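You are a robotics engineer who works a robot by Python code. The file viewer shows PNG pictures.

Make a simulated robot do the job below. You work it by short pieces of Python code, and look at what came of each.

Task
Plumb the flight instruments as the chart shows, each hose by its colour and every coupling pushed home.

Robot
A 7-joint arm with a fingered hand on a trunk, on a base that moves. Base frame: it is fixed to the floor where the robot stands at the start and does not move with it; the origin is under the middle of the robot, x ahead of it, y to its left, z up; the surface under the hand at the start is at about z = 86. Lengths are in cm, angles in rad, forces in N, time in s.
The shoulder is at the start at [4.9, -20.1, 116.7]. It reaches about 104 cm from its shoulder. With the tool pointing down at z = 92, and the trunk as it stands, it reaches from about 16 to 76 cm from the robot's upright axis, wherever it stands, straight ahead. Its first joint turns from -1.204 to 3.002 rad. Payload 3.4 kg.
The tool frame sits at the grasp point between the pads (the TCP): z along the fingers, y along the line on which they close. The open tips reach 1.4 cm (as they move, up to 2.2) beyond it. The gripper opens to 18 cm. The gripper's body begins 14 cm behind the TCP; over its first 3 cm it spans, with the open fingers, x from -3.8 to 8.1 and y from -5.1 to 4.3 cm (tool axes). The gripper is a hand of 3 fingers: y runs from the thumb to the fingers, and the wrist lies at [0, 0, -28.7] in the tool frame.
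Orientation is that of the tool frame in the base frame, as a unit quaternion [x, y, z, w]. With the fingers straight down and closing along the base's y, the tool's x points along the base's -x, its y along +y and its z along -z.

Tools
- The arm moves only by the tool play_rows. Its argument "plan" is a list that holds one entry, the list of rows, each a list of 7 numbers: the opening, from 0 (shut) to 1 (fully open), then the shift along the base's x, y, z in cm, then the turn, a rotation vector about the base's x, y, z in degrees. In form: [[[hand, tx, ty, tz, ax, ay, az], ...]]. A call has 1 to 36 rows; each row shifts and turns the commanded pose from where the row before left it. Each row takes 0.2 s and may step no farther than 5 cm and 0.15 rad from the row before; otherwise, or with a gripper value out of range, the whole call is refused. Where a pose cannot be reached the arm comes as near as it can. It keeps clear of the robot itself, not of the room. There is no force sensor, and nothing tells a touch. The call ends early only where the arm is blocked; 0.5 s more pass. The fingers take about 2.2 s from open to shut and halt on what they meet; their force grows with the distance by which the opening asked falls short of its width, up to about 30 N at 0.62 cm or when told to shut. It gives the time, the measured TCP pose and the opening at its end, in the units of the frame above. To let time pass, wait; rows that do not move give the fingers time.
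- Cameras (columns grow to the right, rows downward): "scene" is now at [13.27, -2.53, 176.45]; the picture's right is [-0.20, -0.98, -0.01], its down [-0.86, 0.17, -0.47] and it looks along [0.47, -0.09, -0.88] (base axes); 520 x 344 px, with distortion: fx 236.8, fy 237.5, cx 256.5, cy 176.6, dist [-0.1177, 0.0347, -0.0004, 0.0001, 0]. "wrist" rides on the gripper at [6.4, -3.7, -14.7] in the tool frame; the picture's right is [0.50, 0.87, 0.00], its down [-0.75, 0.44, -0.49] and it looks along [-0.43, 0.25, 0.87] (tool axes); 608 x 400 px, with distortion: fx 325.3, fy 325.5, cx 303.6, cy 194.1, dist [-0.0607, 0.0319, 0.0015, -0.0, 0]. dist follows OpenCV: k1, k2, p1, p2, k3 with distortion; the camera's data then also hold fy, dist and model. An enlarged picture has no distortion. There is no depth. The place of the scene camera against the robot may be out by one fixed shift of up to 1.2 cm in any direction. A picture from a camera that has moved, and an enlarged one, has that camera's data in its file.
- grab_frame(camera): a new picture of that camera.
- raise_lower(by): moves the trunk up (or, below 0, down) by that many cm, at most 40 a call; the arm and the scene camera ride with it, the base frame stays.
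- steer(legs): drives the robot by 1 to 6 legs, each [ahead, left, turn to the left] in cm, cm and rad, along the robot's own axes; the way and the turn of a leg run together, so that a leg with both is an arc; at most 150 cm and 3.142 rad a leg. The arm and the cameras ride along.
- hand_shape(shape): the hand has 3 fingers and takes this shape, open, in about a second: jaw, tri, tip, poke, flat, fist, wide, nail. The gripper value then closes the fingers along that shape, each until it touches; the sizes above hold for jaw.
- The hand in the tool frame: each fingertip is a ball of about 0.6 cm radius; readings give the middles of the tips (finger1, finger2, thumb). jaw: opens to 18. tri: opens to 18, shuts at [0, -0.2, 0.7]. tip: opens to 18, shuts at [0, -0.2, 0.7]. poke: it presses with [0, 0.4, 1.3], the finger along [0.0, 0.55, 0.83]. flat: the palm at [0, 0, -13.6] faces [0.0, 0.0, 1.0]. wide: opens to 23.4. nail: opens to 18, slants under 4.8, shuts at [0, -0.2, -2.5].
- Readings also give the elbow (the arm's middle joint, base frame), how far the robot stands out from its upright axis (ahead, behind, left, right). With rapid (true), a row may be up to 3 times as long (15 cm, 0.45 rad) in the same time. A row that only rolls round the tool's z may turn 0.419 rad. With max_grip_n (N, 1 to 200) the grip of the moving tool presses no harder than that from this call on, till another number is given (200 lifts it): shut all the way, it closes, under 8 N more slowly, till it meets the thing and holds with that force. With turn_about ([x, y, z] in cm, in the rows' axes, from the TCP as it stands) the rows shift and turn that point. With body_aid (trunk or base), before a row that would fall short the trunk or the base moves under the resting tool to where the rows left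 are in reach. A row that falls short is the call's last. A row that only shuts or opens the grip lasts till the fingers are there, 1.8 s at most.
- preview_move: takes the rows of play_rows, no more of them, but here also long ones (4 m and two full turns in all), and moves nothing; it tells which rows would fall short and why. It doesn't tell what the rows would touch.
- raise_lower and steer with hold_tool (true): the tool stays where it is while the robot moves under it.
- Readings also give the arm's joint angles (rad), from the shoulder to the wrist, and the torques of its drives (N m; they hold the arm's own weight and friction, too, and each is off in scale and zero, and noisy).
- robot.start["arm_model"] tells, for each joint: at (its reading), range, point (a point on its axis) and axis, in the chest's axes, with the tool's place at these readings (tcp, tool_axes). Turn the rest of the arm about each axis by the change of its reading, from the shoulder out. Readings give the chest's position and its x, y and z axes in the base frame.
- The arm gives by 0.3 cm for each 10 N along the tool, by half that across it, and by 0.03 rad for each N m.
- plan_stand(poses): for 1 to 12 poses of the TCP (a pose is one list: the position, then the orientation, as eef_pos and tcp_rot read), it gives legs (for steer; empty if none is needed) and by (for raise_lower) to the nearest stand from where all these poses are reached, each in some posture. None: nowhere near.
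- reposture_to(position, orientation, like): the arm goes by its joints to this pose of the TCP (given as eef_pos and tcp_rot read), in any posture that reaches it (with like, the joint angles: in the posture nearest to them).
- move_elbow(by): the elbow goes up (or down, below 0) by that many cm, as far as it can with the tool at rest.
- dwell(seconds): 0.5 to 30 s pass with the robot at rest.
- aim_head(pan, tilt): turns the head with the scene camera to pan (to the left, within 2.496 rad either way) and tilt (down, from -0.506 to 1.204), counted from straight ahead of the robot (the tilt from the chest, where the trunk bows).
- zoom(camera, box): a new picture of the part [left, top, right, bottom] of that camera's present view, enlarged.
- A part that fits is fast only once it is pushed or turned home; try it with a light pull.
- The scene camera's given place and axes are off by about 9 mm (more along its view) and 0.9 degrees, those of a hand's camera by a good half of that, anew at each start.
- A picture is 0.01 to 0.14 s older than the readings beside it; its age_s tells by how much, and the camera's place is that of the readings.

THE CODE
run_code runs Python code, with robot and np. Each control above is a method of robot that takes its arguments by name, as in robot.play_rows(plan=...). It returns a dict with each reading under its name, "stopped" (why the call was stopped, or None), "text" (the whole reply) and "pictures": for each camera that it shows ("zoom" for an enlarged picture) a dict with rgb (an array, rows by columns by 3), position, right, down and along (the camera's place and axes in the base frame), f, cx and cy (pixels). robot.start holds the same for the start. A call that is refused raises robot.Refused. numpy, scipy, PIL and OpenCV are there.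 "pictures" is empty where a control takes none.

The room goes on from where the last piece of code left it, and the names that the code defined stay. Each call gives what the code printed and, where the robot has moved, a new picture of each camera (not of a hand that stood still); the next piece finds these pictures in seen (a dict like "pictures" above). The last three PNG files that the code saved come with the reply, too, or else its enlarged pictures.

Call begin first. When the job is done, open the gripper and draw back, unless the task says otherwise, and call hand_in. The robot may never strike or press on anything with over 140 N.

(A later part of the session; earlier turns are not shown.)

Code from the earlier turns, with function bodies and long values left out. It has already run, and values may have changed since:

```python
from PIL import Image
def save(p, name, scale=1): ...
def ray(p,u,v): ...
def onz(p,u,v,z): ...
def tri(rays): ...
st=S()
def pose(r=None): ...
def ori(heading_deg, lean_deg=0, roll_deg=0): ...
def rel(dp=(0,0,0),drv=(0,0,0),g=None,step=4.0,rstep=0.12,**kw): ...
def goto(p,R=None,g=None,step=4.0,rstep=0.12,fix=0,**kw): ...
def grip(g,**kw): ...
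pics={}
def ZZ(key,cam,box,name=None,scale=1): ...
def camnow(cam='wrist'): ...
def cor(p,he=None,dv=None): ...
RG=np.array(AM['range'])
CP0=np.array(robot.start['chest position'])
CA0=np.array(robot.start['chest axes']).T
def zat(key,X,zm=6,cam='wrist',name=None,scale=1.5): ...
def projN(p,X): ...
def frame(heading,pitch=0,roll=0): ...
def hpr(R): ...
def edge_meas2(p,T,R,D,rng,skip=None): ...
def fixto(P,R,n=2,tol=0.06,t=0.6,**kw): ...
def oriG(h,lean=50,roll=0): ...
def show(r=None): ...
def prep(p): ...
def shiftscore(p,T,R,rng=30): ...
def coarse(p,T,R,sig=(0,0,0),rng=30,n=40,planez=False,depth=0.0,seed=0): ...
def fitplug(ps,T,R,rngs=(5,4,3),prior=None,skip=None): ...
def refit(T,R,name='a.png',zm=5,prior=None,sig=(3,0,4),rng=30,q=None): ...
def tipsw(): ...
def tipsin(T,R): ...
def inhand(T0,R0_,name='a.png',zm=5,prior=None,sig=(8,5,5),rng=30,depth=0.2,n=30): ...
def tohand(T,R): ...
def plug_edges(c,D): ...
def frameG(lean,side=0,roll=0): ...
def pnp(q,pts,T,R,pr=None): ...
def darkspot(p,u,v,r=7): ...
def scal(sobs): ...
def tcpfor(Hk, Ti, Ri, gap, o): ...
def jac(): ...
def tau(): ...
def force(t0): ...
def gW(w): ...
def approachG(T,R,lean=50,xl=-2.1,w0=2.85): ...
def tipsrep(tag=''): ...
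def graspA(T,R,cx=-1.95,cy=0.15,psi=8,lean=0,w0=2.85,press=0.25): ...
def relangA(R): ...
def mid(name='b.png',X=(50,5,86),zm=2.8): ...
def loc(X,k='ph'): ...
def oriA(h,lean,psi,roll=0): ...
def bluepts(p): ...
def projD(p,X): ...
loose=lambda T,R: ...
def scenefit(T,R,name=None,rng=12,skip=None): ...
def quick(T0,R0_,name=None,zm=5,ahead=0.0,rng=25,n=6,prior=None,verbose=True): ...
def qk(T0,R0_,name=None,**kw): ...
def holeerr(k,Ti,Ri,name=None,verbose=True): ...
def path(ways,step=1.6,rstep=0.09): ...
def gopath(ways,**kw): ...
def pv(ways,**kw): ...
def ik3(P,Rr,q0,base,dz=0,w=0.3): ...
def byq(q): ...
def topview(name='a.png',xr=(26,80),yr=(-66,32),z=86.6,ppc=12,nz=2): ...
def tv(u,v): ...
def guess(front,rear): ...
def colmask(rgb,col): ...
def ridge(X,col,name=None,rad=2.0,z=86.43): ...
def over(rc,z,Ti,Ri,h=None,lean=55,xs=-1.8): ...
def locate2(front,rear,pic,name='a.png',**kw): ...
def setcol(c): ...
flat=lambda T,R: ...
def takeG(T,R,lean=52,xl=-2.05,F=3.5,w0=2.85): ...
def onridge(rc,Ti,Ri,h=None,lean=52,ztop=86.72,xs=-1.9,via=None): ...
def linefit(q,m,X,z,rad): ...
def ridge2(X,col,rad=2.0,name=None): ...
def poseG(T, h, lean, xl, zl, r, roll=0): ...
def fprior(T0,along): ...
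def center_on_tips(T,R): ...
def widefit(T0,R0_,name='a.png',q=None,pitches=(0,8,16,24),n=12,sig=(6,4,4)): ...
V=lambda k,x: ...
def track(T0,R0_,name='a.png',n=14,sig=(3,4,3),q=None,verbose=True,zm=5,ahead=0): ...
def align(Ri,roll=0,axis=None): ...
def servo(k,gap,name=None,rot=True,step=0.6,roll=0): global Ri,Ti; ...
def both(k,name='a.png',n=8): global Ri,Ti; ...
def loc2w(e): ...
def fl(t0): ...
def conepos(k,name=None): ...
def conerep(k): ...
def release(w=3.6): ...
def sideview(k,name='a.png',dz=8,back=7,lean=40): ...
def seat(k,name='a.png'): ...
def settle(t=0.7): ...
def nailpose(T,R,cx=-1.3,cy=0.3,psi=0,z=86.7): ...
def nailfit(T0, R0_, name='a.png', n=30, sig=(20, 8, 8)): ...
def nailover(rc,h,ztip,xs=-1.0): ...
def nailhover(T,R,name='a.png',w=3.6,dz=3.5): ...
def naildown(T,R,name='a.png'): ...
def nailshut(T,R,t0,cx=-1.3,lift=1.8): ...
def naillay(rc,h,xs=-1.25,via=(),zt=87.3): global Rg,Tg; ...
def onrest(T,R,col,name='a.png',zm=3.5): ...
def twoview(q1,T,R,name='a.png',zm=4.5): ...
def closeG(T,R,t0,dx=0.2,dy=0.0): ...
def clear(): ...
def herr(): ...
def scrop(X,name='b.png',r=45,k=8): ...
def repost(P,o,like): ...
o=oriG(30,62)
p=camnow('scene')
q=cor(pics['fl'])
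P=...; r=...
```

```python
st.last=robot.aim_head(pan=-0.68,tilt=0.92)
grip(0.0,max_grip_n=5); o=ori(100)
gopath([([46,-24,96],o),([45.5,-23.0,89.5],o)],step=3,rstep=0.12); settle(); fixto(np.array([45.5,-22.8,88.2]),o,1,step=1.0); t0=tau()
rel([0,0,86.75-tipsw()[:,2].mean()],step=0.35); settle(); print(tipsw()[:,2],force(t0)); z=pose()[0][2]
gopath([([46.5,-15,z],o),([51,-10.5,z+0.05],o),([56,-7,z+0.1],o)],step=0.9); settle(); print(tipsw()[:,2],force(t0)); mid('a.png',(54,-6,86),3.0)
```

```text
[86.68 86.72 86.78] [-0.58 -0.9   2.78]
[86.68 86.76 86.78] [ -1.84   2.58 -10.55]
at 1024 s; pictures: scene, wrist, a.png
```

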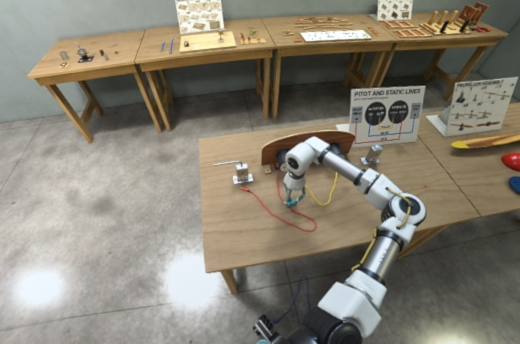

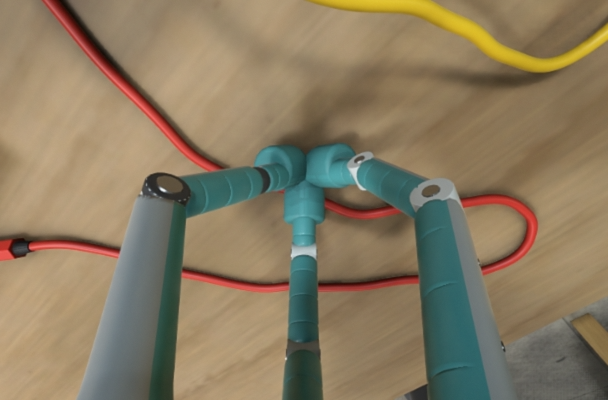

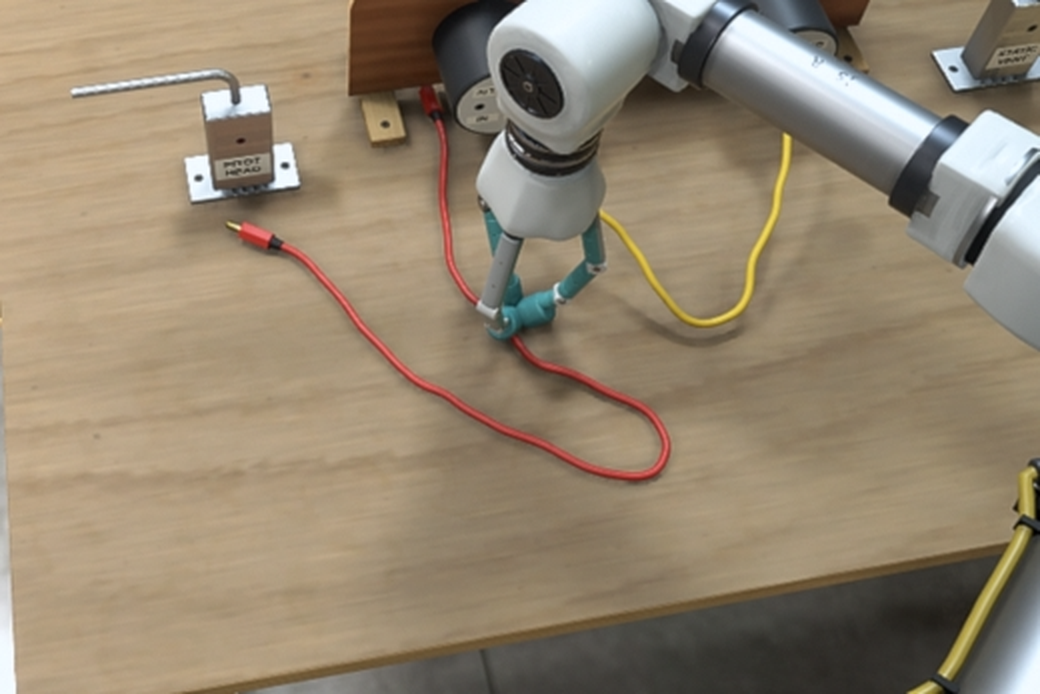

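```python
rel([0,-1.0,0.3],step=0.5); rel([0,0,4],step=1.2); o=ori(60)
gopath([([44,-15,93],o)],step=3,rstep=0.12); settle()
p=cor(camnow('wrist')); save(p,'a.png',1.5)
q=cor(zat('r',[45,-14,86.4],1.3,'wrist')); m=colmask(q['rgb'],'red'); v,u=np.nonzero(m); W=np.array([onz(q,a,b,86.4) for a,b in zip(u[::40],v[::40])])
W=W[W[:,0]<50]; i=np.argmin(W[:,0]*0.8+W[:,1]*0.6); print(W[i],W[:,0].min(),W[:,1].min())
```

```text
[29.88 -8.95 86.4 ] 29.879416525258257 -14.151921227905145
at 1029 s; pictures: scene, wrist, a.png
```

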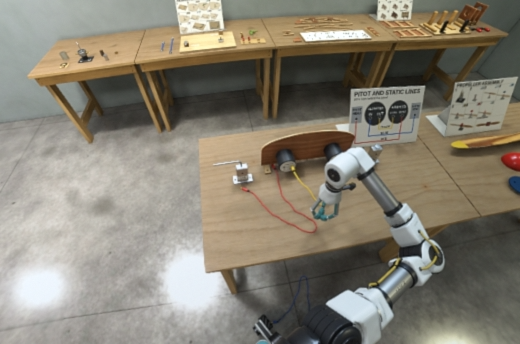

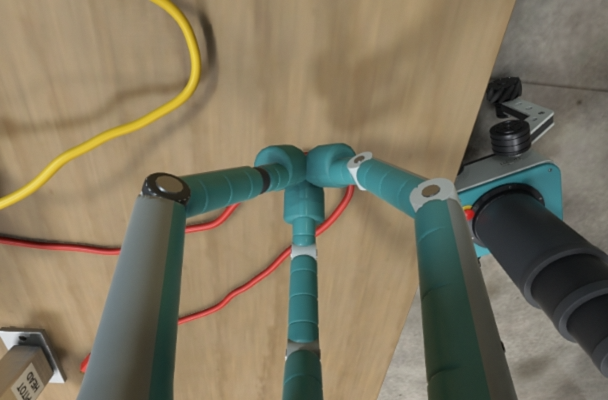

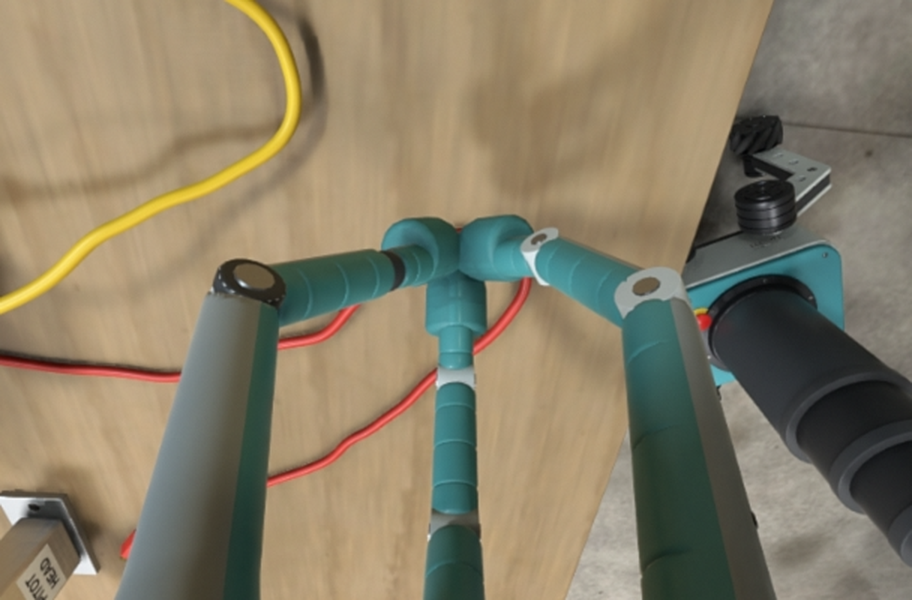

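```python
topview('a.png')
```

```text
at 1029 s; pictures: a.png
```

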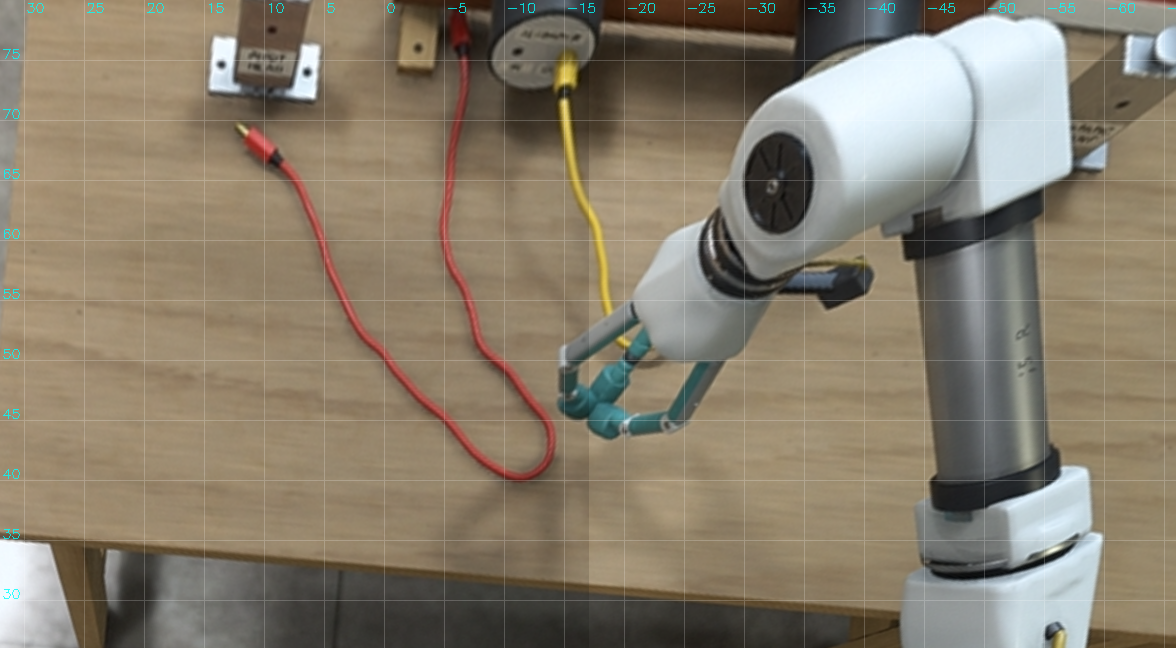

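```python
def hook(p0,ways,o,zt=86.76):
    gopath([([p0[0],p0[1],90.5],o)],step=2.5,rstep=0.12); settle(); fixto(np.array([p0[0],p0[1],88.2]),o,1,step=1.0); t0=tau()
    rel([0,0,zt-tipsw()[:,2].mean()],step=0.35); settle(); print(tipsw()[:,2],force(t0)); z=pose()[0][2]
    for w in ways:
        goto([w[0],w[1],z],o,step=0.9)
    settle(); print(tipsw()[:,2])
    d=np.array(ways[-1])-np.array(([p0]+list(ways))[-2]); d=d/np.linalg.norm(d)
    rel([-d[0],-d[1],0.3],step=0.5); rel([0,0,4],step=1.2)
hook([43.3,-10.3],[[36.5,-15],[35,-23]],ori(60))
gopath([([42,-32,100],ori(60))],step=3); settle(); topview('a.png')
```

```text
[86.65 86.79 86.81] [-0.13 -0.28  3.18]
[86.83 86.85 86.87]
at 1045 s; pictures: scene, wrist, a.png
```

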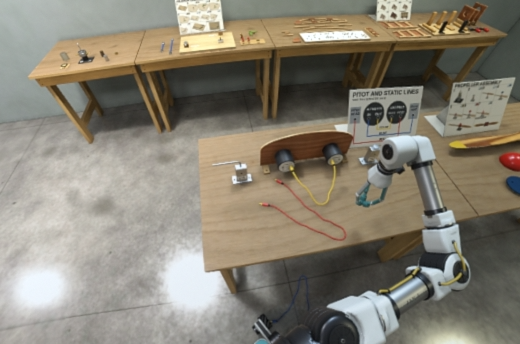

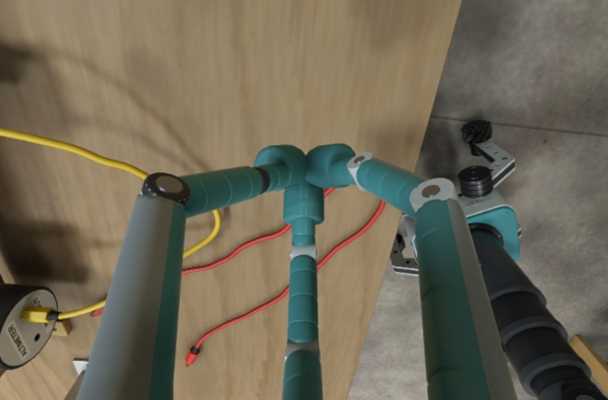

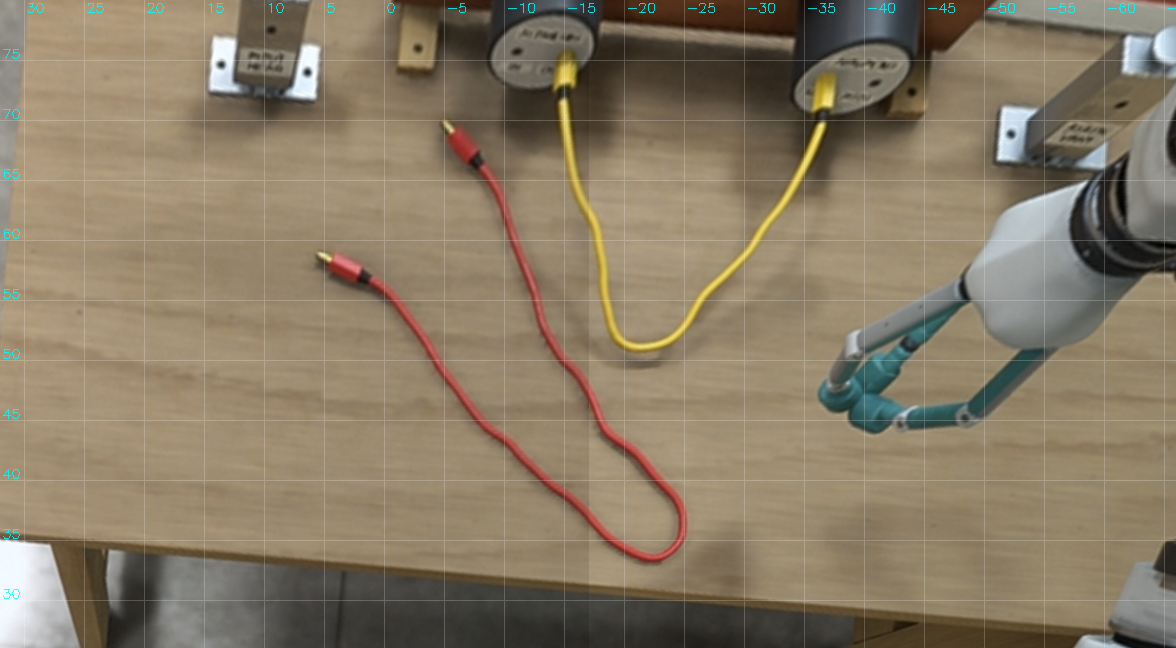

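```python
o=oriG(-80,40); M=np.array([61.5,-12.0,86.75]); P=M-o.apply([0,0.3,0.72])
q0=np.array(st.last['joint angles']); print(ik3(P,o,q0,st.last['robot x, y, heading']))
ways=[([52,-8,101],ori(-10)),([58,-6,97],oriG(-80,15)),(P+[0,2,4],o)]
print(pv(ways,step=3,rstep=0.12))
print(q0)
```

```text
(array([-0.82,  2.26,  0.4 ,  1.49, -1.67,  1.41,  2.24]), 0.01, 0.31, array([ 36.02, -12.7 , 129.86]))
(19, 'every row is in reach')
[-1.14  1.19  1.73  1.56 -1.72  2.03  0.48]
at 1045 s; pictures: scene, wrist
```

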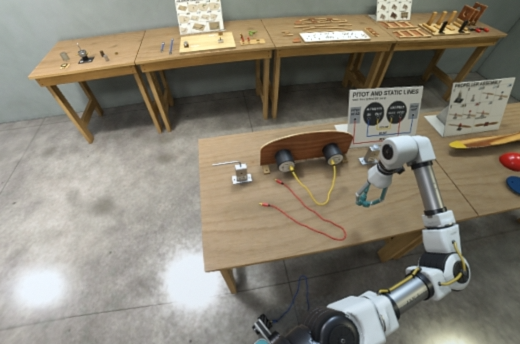

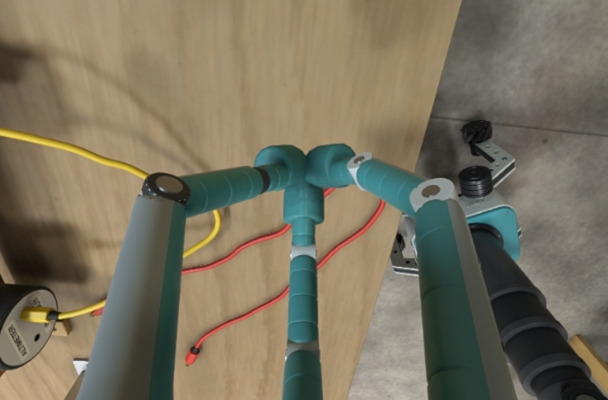

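```python
gopath(ways,step=3,rstep=0.12); settle(); fixto(P+[0,0.0,1.2],o,1,step=1.0); t0=tau(); clear()
p=zat('g',M,2.0,'wrist','b.png')
rel([0,0,86.74-tipsw()[:2,2].mean()],step=0.35); settle(); print(tipsw(),force(t0))
rel([-1.5,6,0.05],step=0.8); settle(); print(tipsw()[:,2]); mid('a.png',(56,-6,86),3.3)
```

```text
forearm axis to table 25.0 elbow [ 35. -16. 127.] wrist [ 58.   7. 111.] q [-0.892, 2.133, 0.642, 1.539, -1.824, 1.59, 2.225]
[[ 61.1  -12.2   86.79]
 [ 61.99 -11.96  86.84]
 [ 61.42 -12.72  87.21]] [0.08 0.49 3.54]
[86.79 86.9  87.27]
at 1059 s; pictures: scene, wrist, b.png, a.png
```

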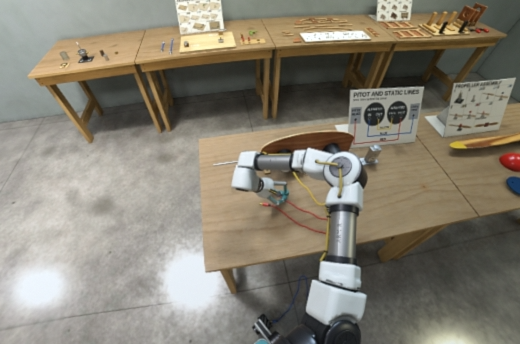

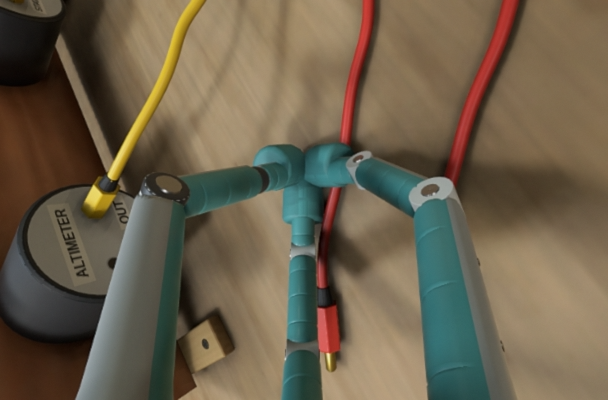

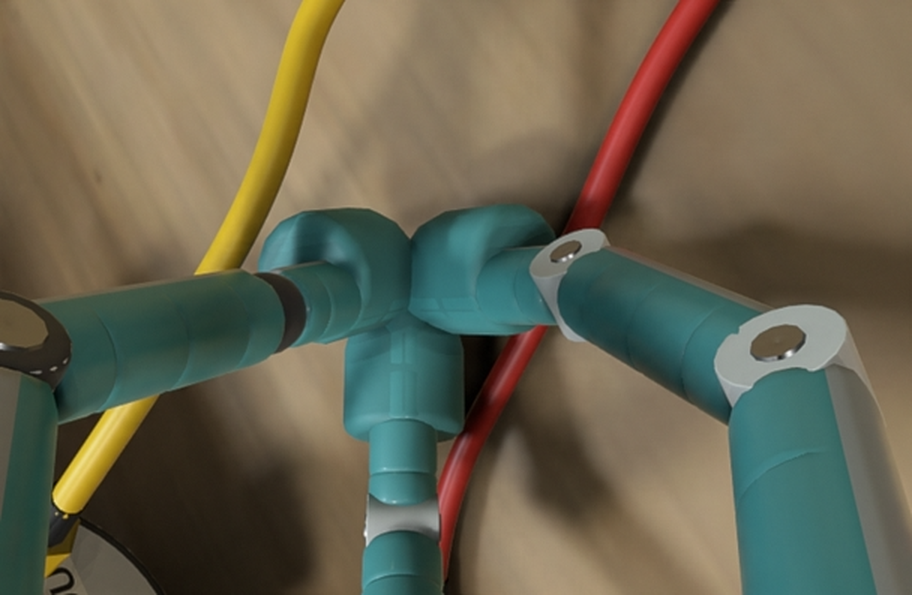

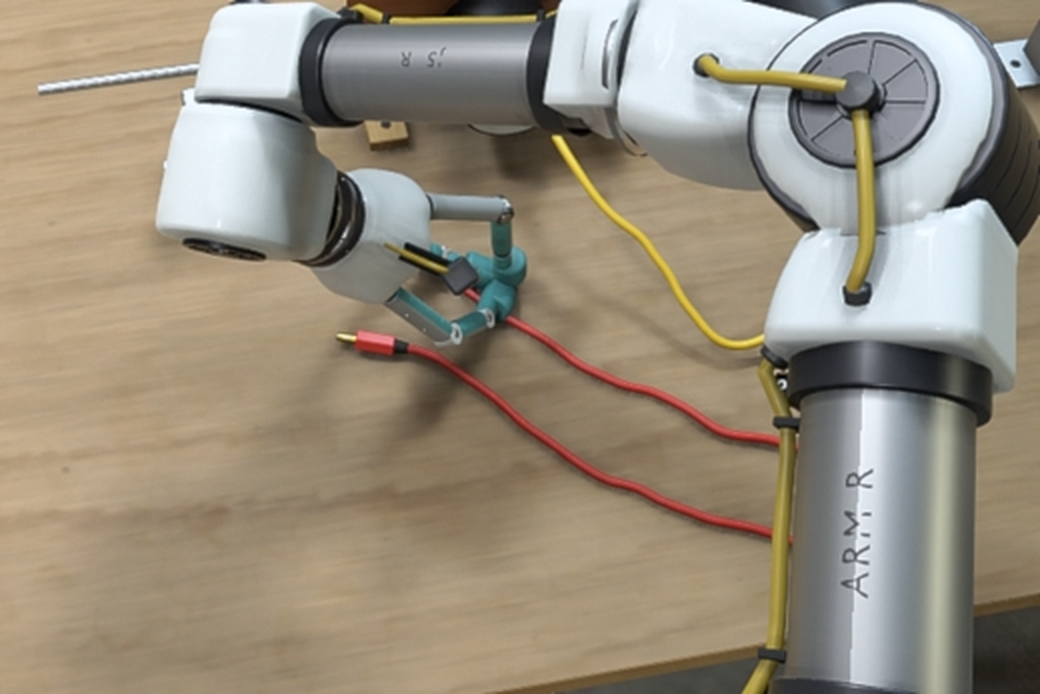

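```python
rel([0,-1.2,0.4],step=0.6); rel([0,0,5],step=1.3)
gopath([([54,0,100],ori(20)),([45,15,106],ori(60))],step=3,rstep=0.12); settle(); clear()
topview('a.png')
st.last=robot.aim_head(pan=-1.3,tilt=1.2); settle(0.8); p=camnow('scene'); pics['f0']=p
q=zat('fl',[18,-10,0],2.6,'scene','b.png',2)
ims=[]
for pan in (-2.45,2.45):
    st.last=robot.aim_head(pan=pan,tilt=0.95); settle(0.8); p=camnow('scene'); pics['bk%d'%np.sign(pan)]=p; ims.append(p['rgb'])
Image.fromarray(np.hstack(ims)).resize((1560,516)).save('c.png')
st.last=robot.aim_head(pan=-1.3,tilt=1.2)
```

```text
forearm axis to table 46.6 elbow [ 31. -18. 133.] wrist [ 44.  16. 135.] q [-0.583, 2.117, 0.918, 1.855, -1.129, 1.599, 1.614]
at 1079 s; pictures: scene, wrist, a.png, b.png, c.png
```

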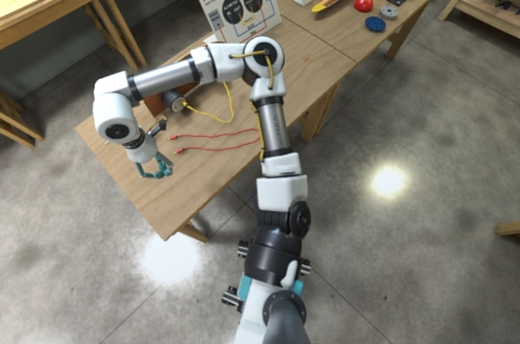

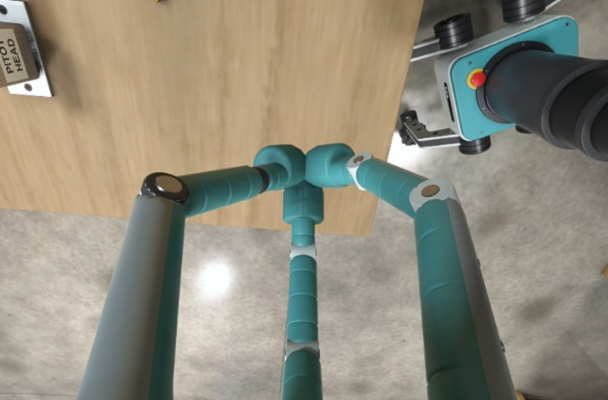

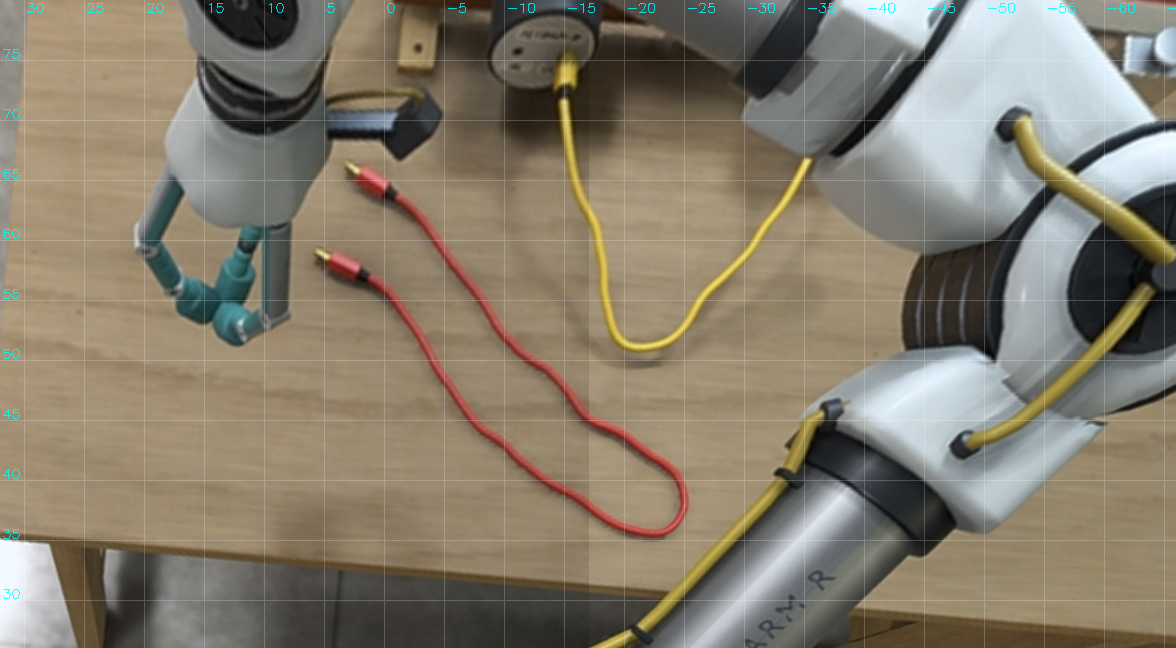

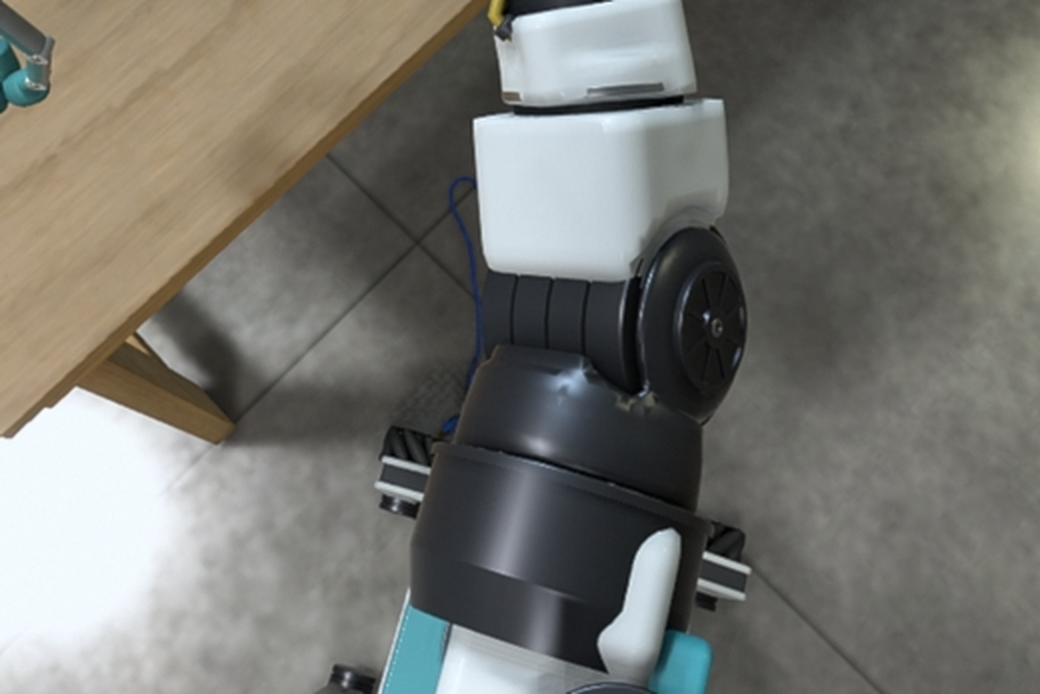

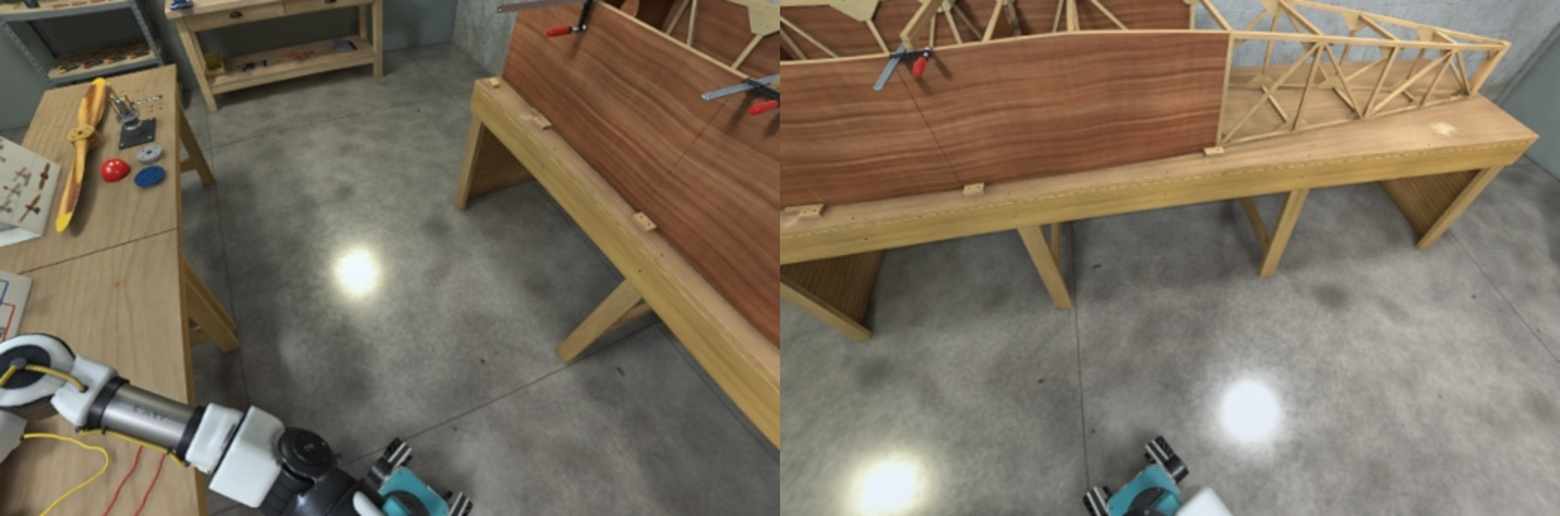

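```python
a=cor(pics['bk-1']); b=cor(pics['bk1'])
for nm,p,uv in (('legA',a,(462,208)),('legB',a,(566,362)),('legC',b,(866-780,338)),('legD',b,(1064-780,306)),('legE',b,(1266-780,275)),('legF',b,(1424-780,248)),('tableleg',a,(228,350)),('wheel',a,(400,445)),('wheel2',b,(1160-780,440))):
    print(nm,onz(p,uv[0]/1.5,uv[1]/1.5,0).round(0))
for z in (60,70,80):
    print(z,[onz(b,(u-780)/1.5,v/1.5,z).round(0).tolist() for u,v in ((800,238),(1100,185),(1400,150))])
```

```text
legA [-134. -119.    0.]
legB [-121.    1.    0.]
legC [-131. -118.    0.]
legD [-122.   -2.    0.]
legE [-110.  119.   -0.]
legF [-100.  235.    0.]
tableleg [ 37. -86.   0.]
wheel [-24.  -4.   0.]
wheel2 [-39.  32.   0.]
60 [[-155.0, -114.0, 60.0], [-148.0, 32.0, 60.0], [-134.0, 202.0, 60.0]]
70 [[-143.0, -102.0, 70.0], [-136.0, 31.0, 70.0], [-124.0, 187.0, 70.0]]
80 [[-130.0, -90.0, 80.0], [-124.0, 31.0, 80.0], [-113.0, 172.0, 80.0]]
at 1079 s; pictures: none, as the robot has not moved
```

```python
r=robot.steer(legs=[[0,7,0],[-28,0,0]]); st.last=r; print(r['stopped'],r['robot x, y, heading']); settle(2.5)
st.last=robot.aim_head(pan=-0.75,tilt=1.2); settle(0.8); show()
q=zat('fl',[18,-8,0],3.0,'scene','a.png',2)
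```

```text
None [-36.02, 17.24, 0.401]
t 1086.7 p [ 15.64  12.   106.21] zt head -81.7 lean 0.6 side 0.5 w 0.0 tips [[0.34, 0.42, 0.78], [-0.62, 0.32, 0.68], [0.06, -0.41, 0.81]] q [-0.583, 2.145, 0.922, 1.859, -1.121, 1.593, 1.634] elbow [2.8, -20.69, 133.41]
at 1087 s; pictures: scene, wrist, a.png
```

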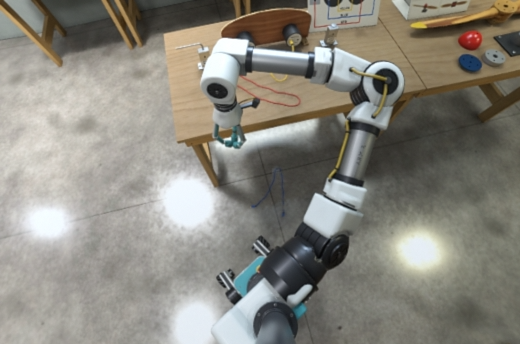

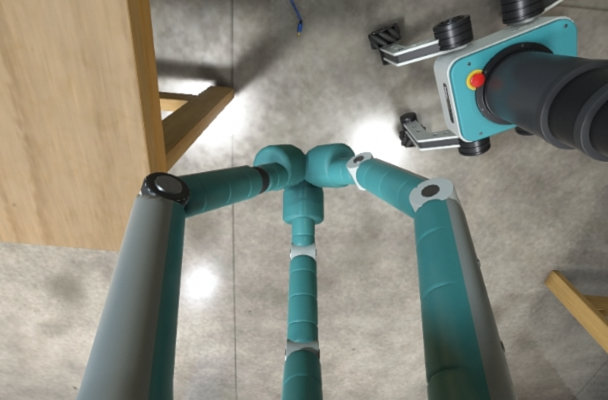

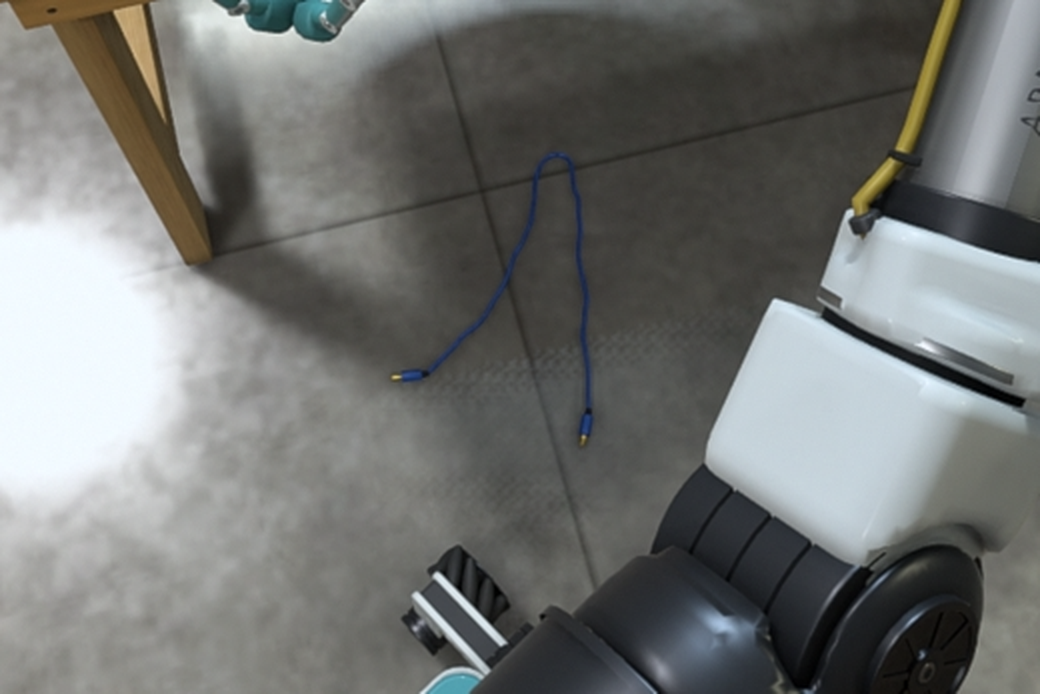

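```python
q=cor(pics['fl'])
A0,A1=onz(q,403/2,377/2,0.65),onz(q,422/2,375/2,0.65); B0,B1_=onz(q,584/2,435/2,0.65),onz(q,588/2,414/2,0.65)
for a,b in ((A0,A1),(B0,B1_)): d=a-b; print(a,b,np.degrees(np.arctan2(d[1],d[0])))
for P,h in ((B0,165),(B0,-15),(A0,80)):
    r=robot.plan_stand(poses=[[float(P[0]),float(P[1]),z]+list(map(float,ori(h).as_quat())) for z in (-2.5,15)]); print(h,r['text'].replace('\n',' | ')[:300])
```

```text
[18.05  7.46  0.65] [17.49  5.05  0.65] 76.75346874267692
[  3.23 -11.88   0.65] [  5.59 -13.36   0.65] 147.75817832183702
165 legs: [[7.5, -15.0, 0.0]] | by: -20.0
-15 legs: [[7.5, -15.0, 0.0]] | by: -20.0
80 legs: [[15.0, -7.5, 0.0]] | by: -20.0
at 1087 s; pictures: scene, wrist
```

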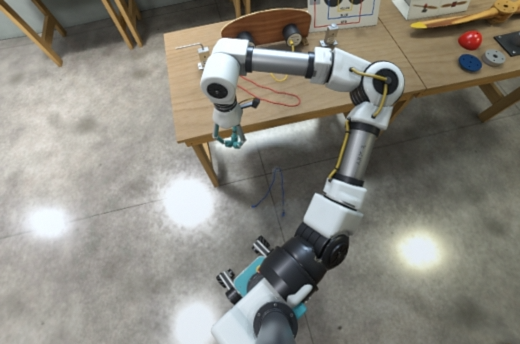

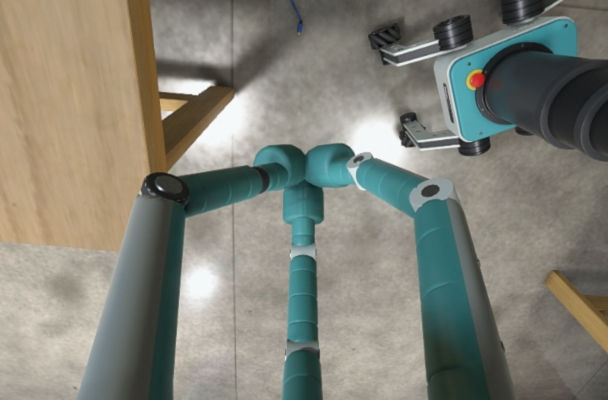

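```python
o=ori(100)
ok=gopath([([2,-14,98],o)],step=4,rstep=0.12); settle(); show()
st.last=robot.raise_lower(by=-26); settle(1.0); show(); print(st.last['text'])
for hh in (148,-32):
    print(hh,pv([([4.3,-12.6,45],ori((100+hh)/2)),([4.3,-12.6,-2.5],ori(hh))],step=4.5,rstep=0.12))
```

```text
t 1091.0 p [  2.62 -15.36  97.62] zt head 140.0 lean 0.5 side -0.4 w 0.0 tips [[0.34, 0.42, 0.78], [-0.62, 0.32, 0.68], [0.06, -0.41, 0.81]] q [-1.004, 1.141, 1.553, 2.229, -1.463, 2.021, 0.482] elbow [-20.75, -36.99, 110.81]
t 1095.9 p [  2.53 -15.46  71.53] zt head 126.0 lean 0.5 side -0.4 w 0.0 tips [[0.34, 0.42, 0.78], [-0.62, 0.32, 0.68], [0.06, -0.41, 0.81]] q [-0.791, 0.716, 1.861, 2.374, -1.367, 2.007, 0.192] elbow [-25.92, -30.04, 84.99]
t: 1095.9
eef_pos: [2.53, -15.46, 71.53]
tcp_rot: [0.766, -0.643, -0.004, -0.001]
grip_width: 0.0
shape: jaw
fingertips: [[0.34, 0.42, 0.78], [-0.62, 0.32, 0.68], [0.06, -0.41, 0.81]]
joint angles: [-0.791, 0.716, 1.861, 2.374, -1.367, 2.007, 0.192]
joint torques: [-8.82, 2.91, 7.91, -0.59, 0.6, 0.05, 0.15]
elbow: [-25.92, -30.04, 84.99]
trunk travel left (down, up): [-1.8, 52.4]
robot x, y, heading: [-36.41, 18.02, 0.402]
stands out: [59.3, 28.0, 27.1, 57.8]
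chest position: [-21.56, 23.28, 91.49]
chest axes: [[0.7863, 0.3354, -0.5189], [-0.3893, 0.9211, 0.0055], [0.4798, 0.1977, 0.8548]]
head pan, tilt: [-0.752, 1.199]
148 (17, 'every row is in reach')
-32 (21, 'every row is in reach')
at 1096 s; pictures: scene, wrist
```

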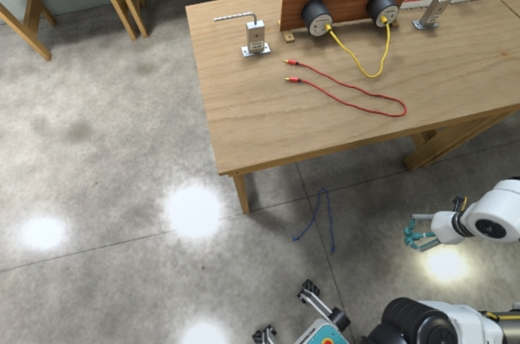

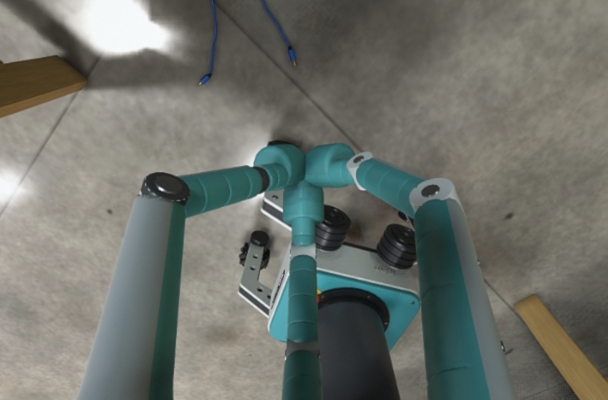

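```python
setcol('blue')
st.last=robot.hand_shape(shape='nail'); grip(gW(3.6),max_grip_n=20)
ok=gopath([([4.3,-12.6,45],ori(124)),([4.3,-12.6,8],ori(148))],step=4,rstep=0.12); settle(1.0); show()
p=cor(camnow('wrist')); pics['w']=p; save(p,'a.png',1.5)
print(projD(p,np.array([B0,B1_])))
```

```text
t 1105.9 p [  4.49 -12.63   8.05] zt head -79.6 lean 0.3 side 0.2 w 3.57 tips [[2.09, 1.27, -2.46], [-2.07, 1.25, -2.5], [0.06, -2.41, -2.52]] q [-0.089, 0.7, -0.045, 1.381, -2.368, 0.757, -0.723] elbow [-16.81, -22.83, 64.69]
[[294.82 148.74]
 [313.49 117.85]]
at 1106 s; pictures: scene, wrist, a.png
```

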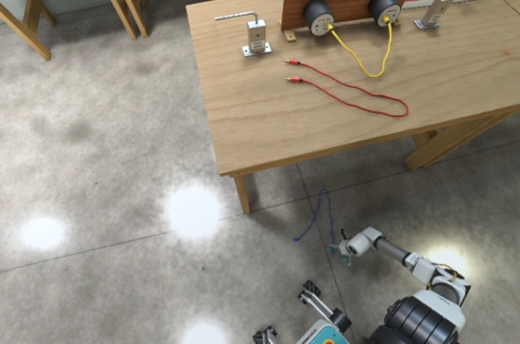

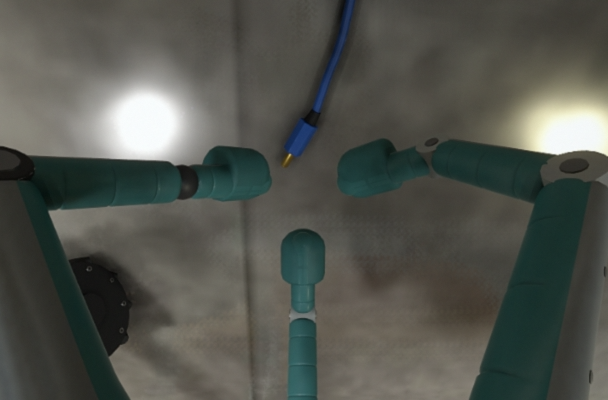

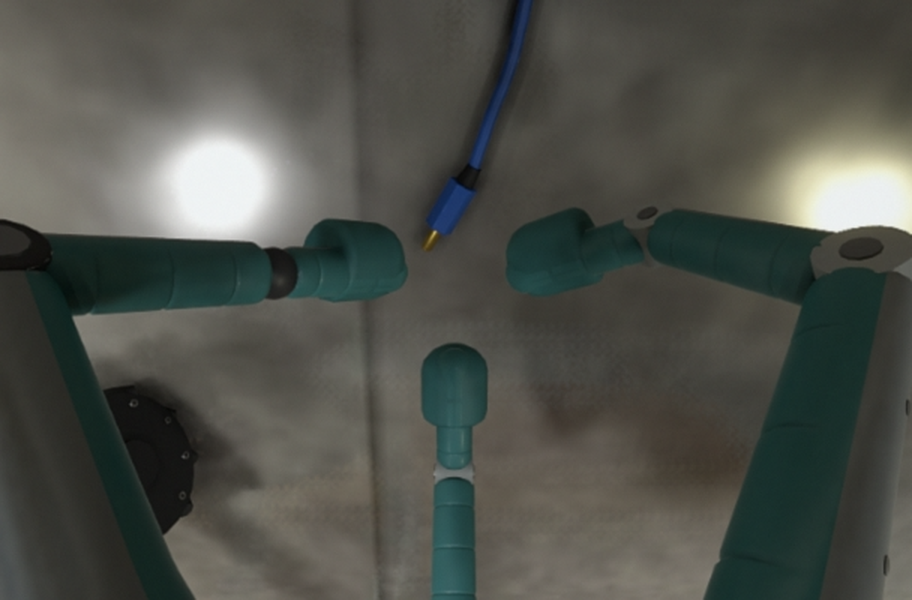

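```python
ZP=0.65
p=pics['w']; Tg,Rg=guess(onz(p,437/1.5,226/1.5,ZP),onz(p,463/1.5,184/1.5,ZP))
Tg,Rg=refit(Tg,Rg,None,4.5,sig=(3,0,5),rng=50); q1=cor(pics['g']); T1,R1=Tg,Rg
P,o=nailpose(Tg,Rg,-1.3,0.5,z=0.6); fixto(P+[0,0,3.2],o,1,step=1.5)
Tg,Rg=refit(Tg,Rg,'a.png',3.5,sig=(3,0,4),rng=40); q2=cor(pics['g'])
print(tri([ray(q1,*projN(q1,T1)[0]),ray(q2,*projN(q2,Tg)[0])]))
T3,R3,_,info=fitplug([q2],Tg,Rg,rngs=(4,3,3),prior=lambda T,R:np.array([hpr(R)[1]/1])); print(T3,info['inl'])
```

```text
plug [  3.03 -11.65   0.68] [147.86   1.39   0.03] sc 4.71 98 med 0.33 inl 0.93 sd [0.01 0.   0.01] [0.23 0.22 0.06]
plug [  3.   -11.57   0.66] [148.05   0.69  -0.49] sc 4.80 98 med 0.26 inl 0.85 sd [0.01 0.   0.01] [0.26 0.2  0.06]
(array([  3.12, -11.63,   0.89]), [0.03530272546466717, 0.035302725464665875])
[  3.02 -11.58   0.69] 0.8469387755102041
at 1110 s; pictures: scene, wrist, a.png
```

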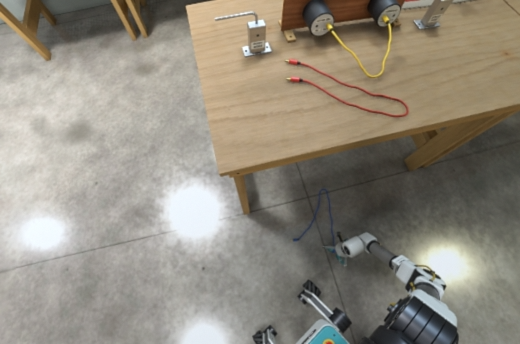

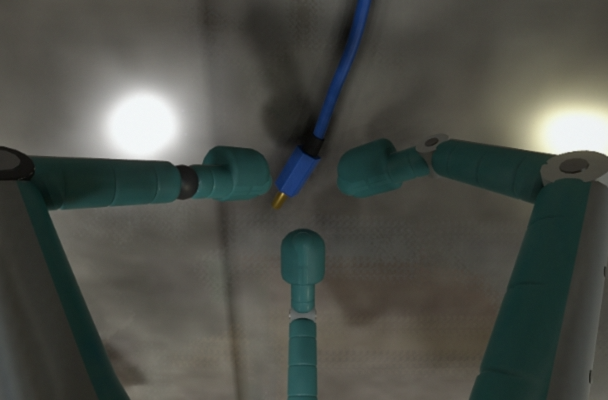

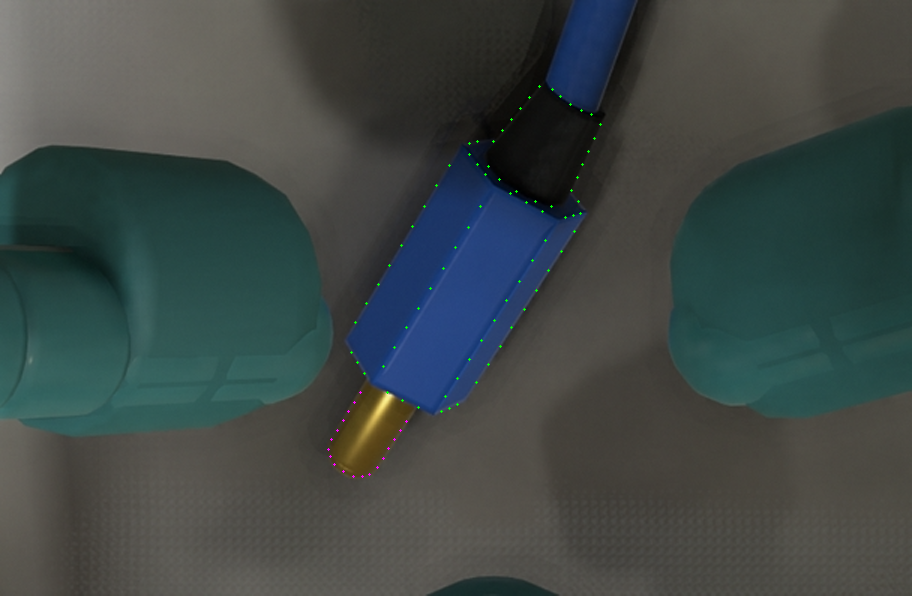

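```python
P,o=nailpose(Tg,Rg,-1.4,0.52,z=0.6)
fixto(P+[0,0,1.7],o,2,step=0.8); t0=tau(); print(tipsin(Tg,Rg))
rel([0,0,P[2]-pose()[0][2]+0.35],step=0.35); settle(0.5); print(tipsw()[:,2],force(t0))
Tg,Rg=refit(Tg,Rg,'a.png',3.0,sig=(3,0,4),rng=40); print(tipsin(Tg,Rg))
F=frame(hpr(Rg)[0]); c=F.T@(tipsw().mean(0)-Tg); print(c)
rel(F@np.array([np.clip(-1.35-c[0],-.4,.4),np.clip(0.42-c[1],-.4,.4),0]),step=0.2)
for i in range(5):
    rel([0,0,-0.15],step=0.15); settle(0.5); Fz=force(t0); print(tipsw()[:,2],Fz)
    if Fz[2]>2.5: break
print(tipsin(Tg,Rg))
```

```text
[[-3.48, 1.73, 1.69], [0.68, 1.71, 1.66], [-1.44, -1.95, 1.68]]
[0.97 1.   1.02] [-0.06  0.23 -0.26]
plug [  3.13 -11.65   0.69] [147.77   1.28  -0.98] sc 4.70 98 med 0.52 inl 0.95 sd [0.01 0.   0.01] [0.25 0.2  0.06]
[[-3.36, 1.84, 0.39], [0.8, 1.84, 0.32], [-1.31, -1.83, 0.33]]
[-1.3   0.62  0.31]
[0.79 0.82 0.84] [-0.15  0.09  0.8 ]
[0.68 0.71 0.73] [-0.73 -0.09  2.48]
[0.65 0.68 0.72] [-0.86  1.11  5.52]
[[-3.48, 1.59, 0.07], [0.68, 1.6, 0.01], [-1.42, -2.07, 0.03]]
at 1118 s; pictures: scene, wrist, a.png
```

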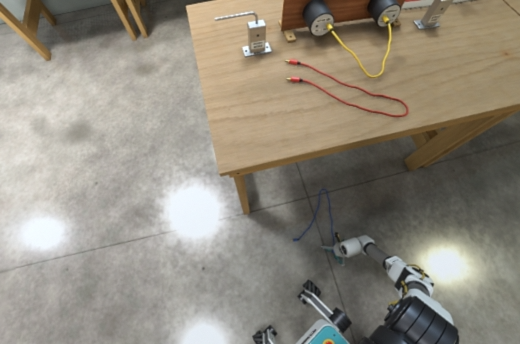

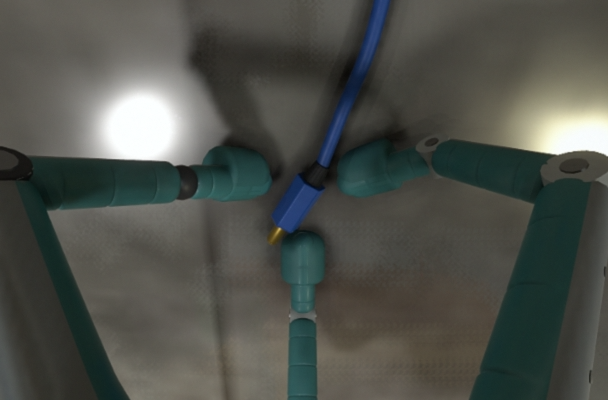

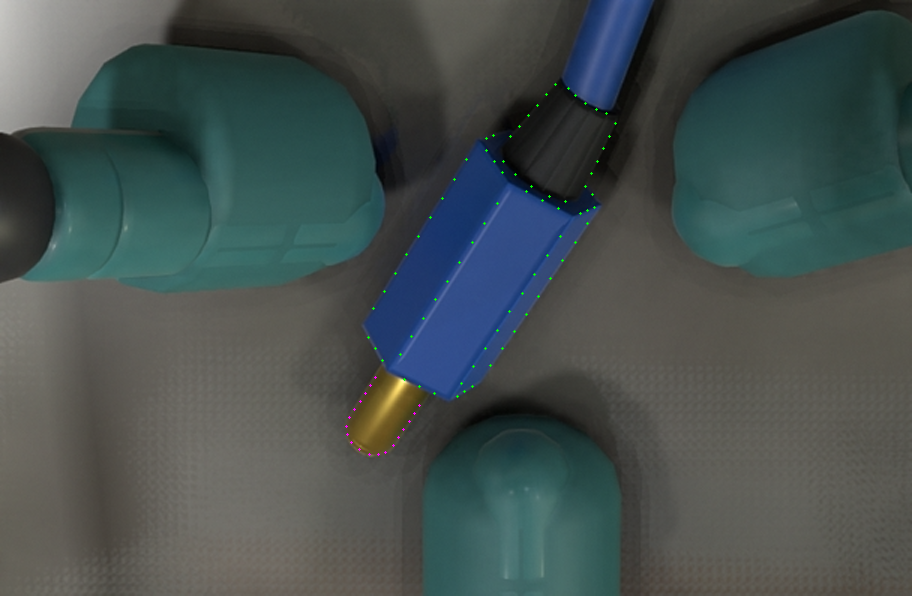

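```python
rel([0,0,0.08],step=0.1); grip(0.0,max_grip_n=5); settle(0.6); print(st.last['grip_width'],force(t0),tipsin(Tg,Rg))
rel([0,0,2.4],step=0.8); settle(0.8); print(st.last['grip_width'])
Ti0,Ri0=np.array([-1.33,-0.49,-2.62]),np.diag([-1.,1,-1])
Ti,Ri=nailfit(Ti0,Ri0,'a.png',n=25,sig=(25,6,6))
rel([1,-1,8],step=0.8); settle(2.0)
Ti,Ri=nailfit(Ti,Ri,'b.png',n=15,sig=(12,6,6))
```

```text
1.87 [0.6  1.61 2.54] [[-2.39, 0.72, 0.1], [-0.33, 0.85, 0.08], [-1.48, -1.56, 0.1]]
1.73
w 1.73 Ti [-0.96 -0.19 -2.3 ] world [  3.36 -11.81   2.81] [158.8   6.6   8.6] sc 3.45 n 61 inl 0.92 tips [[-1.82, 1.24, 0.31], [0.28, 0.72, 0.04], [-1.07, -1.03, 0.57]]
w 1.60 Ti [-0.71 -0.33 -2.46] world [  4.63 -12.98  11.08] [159.7  11.6   7.7] sc 3.70 n 64 inl 0.80 tips [[-1.42, 1.32, 0.24], [0.54, 0.77, -0.2], [-0.81, -0.93, 0.5]]
at 1127 s; pictures: scene, wrist, a.png, b.png
```

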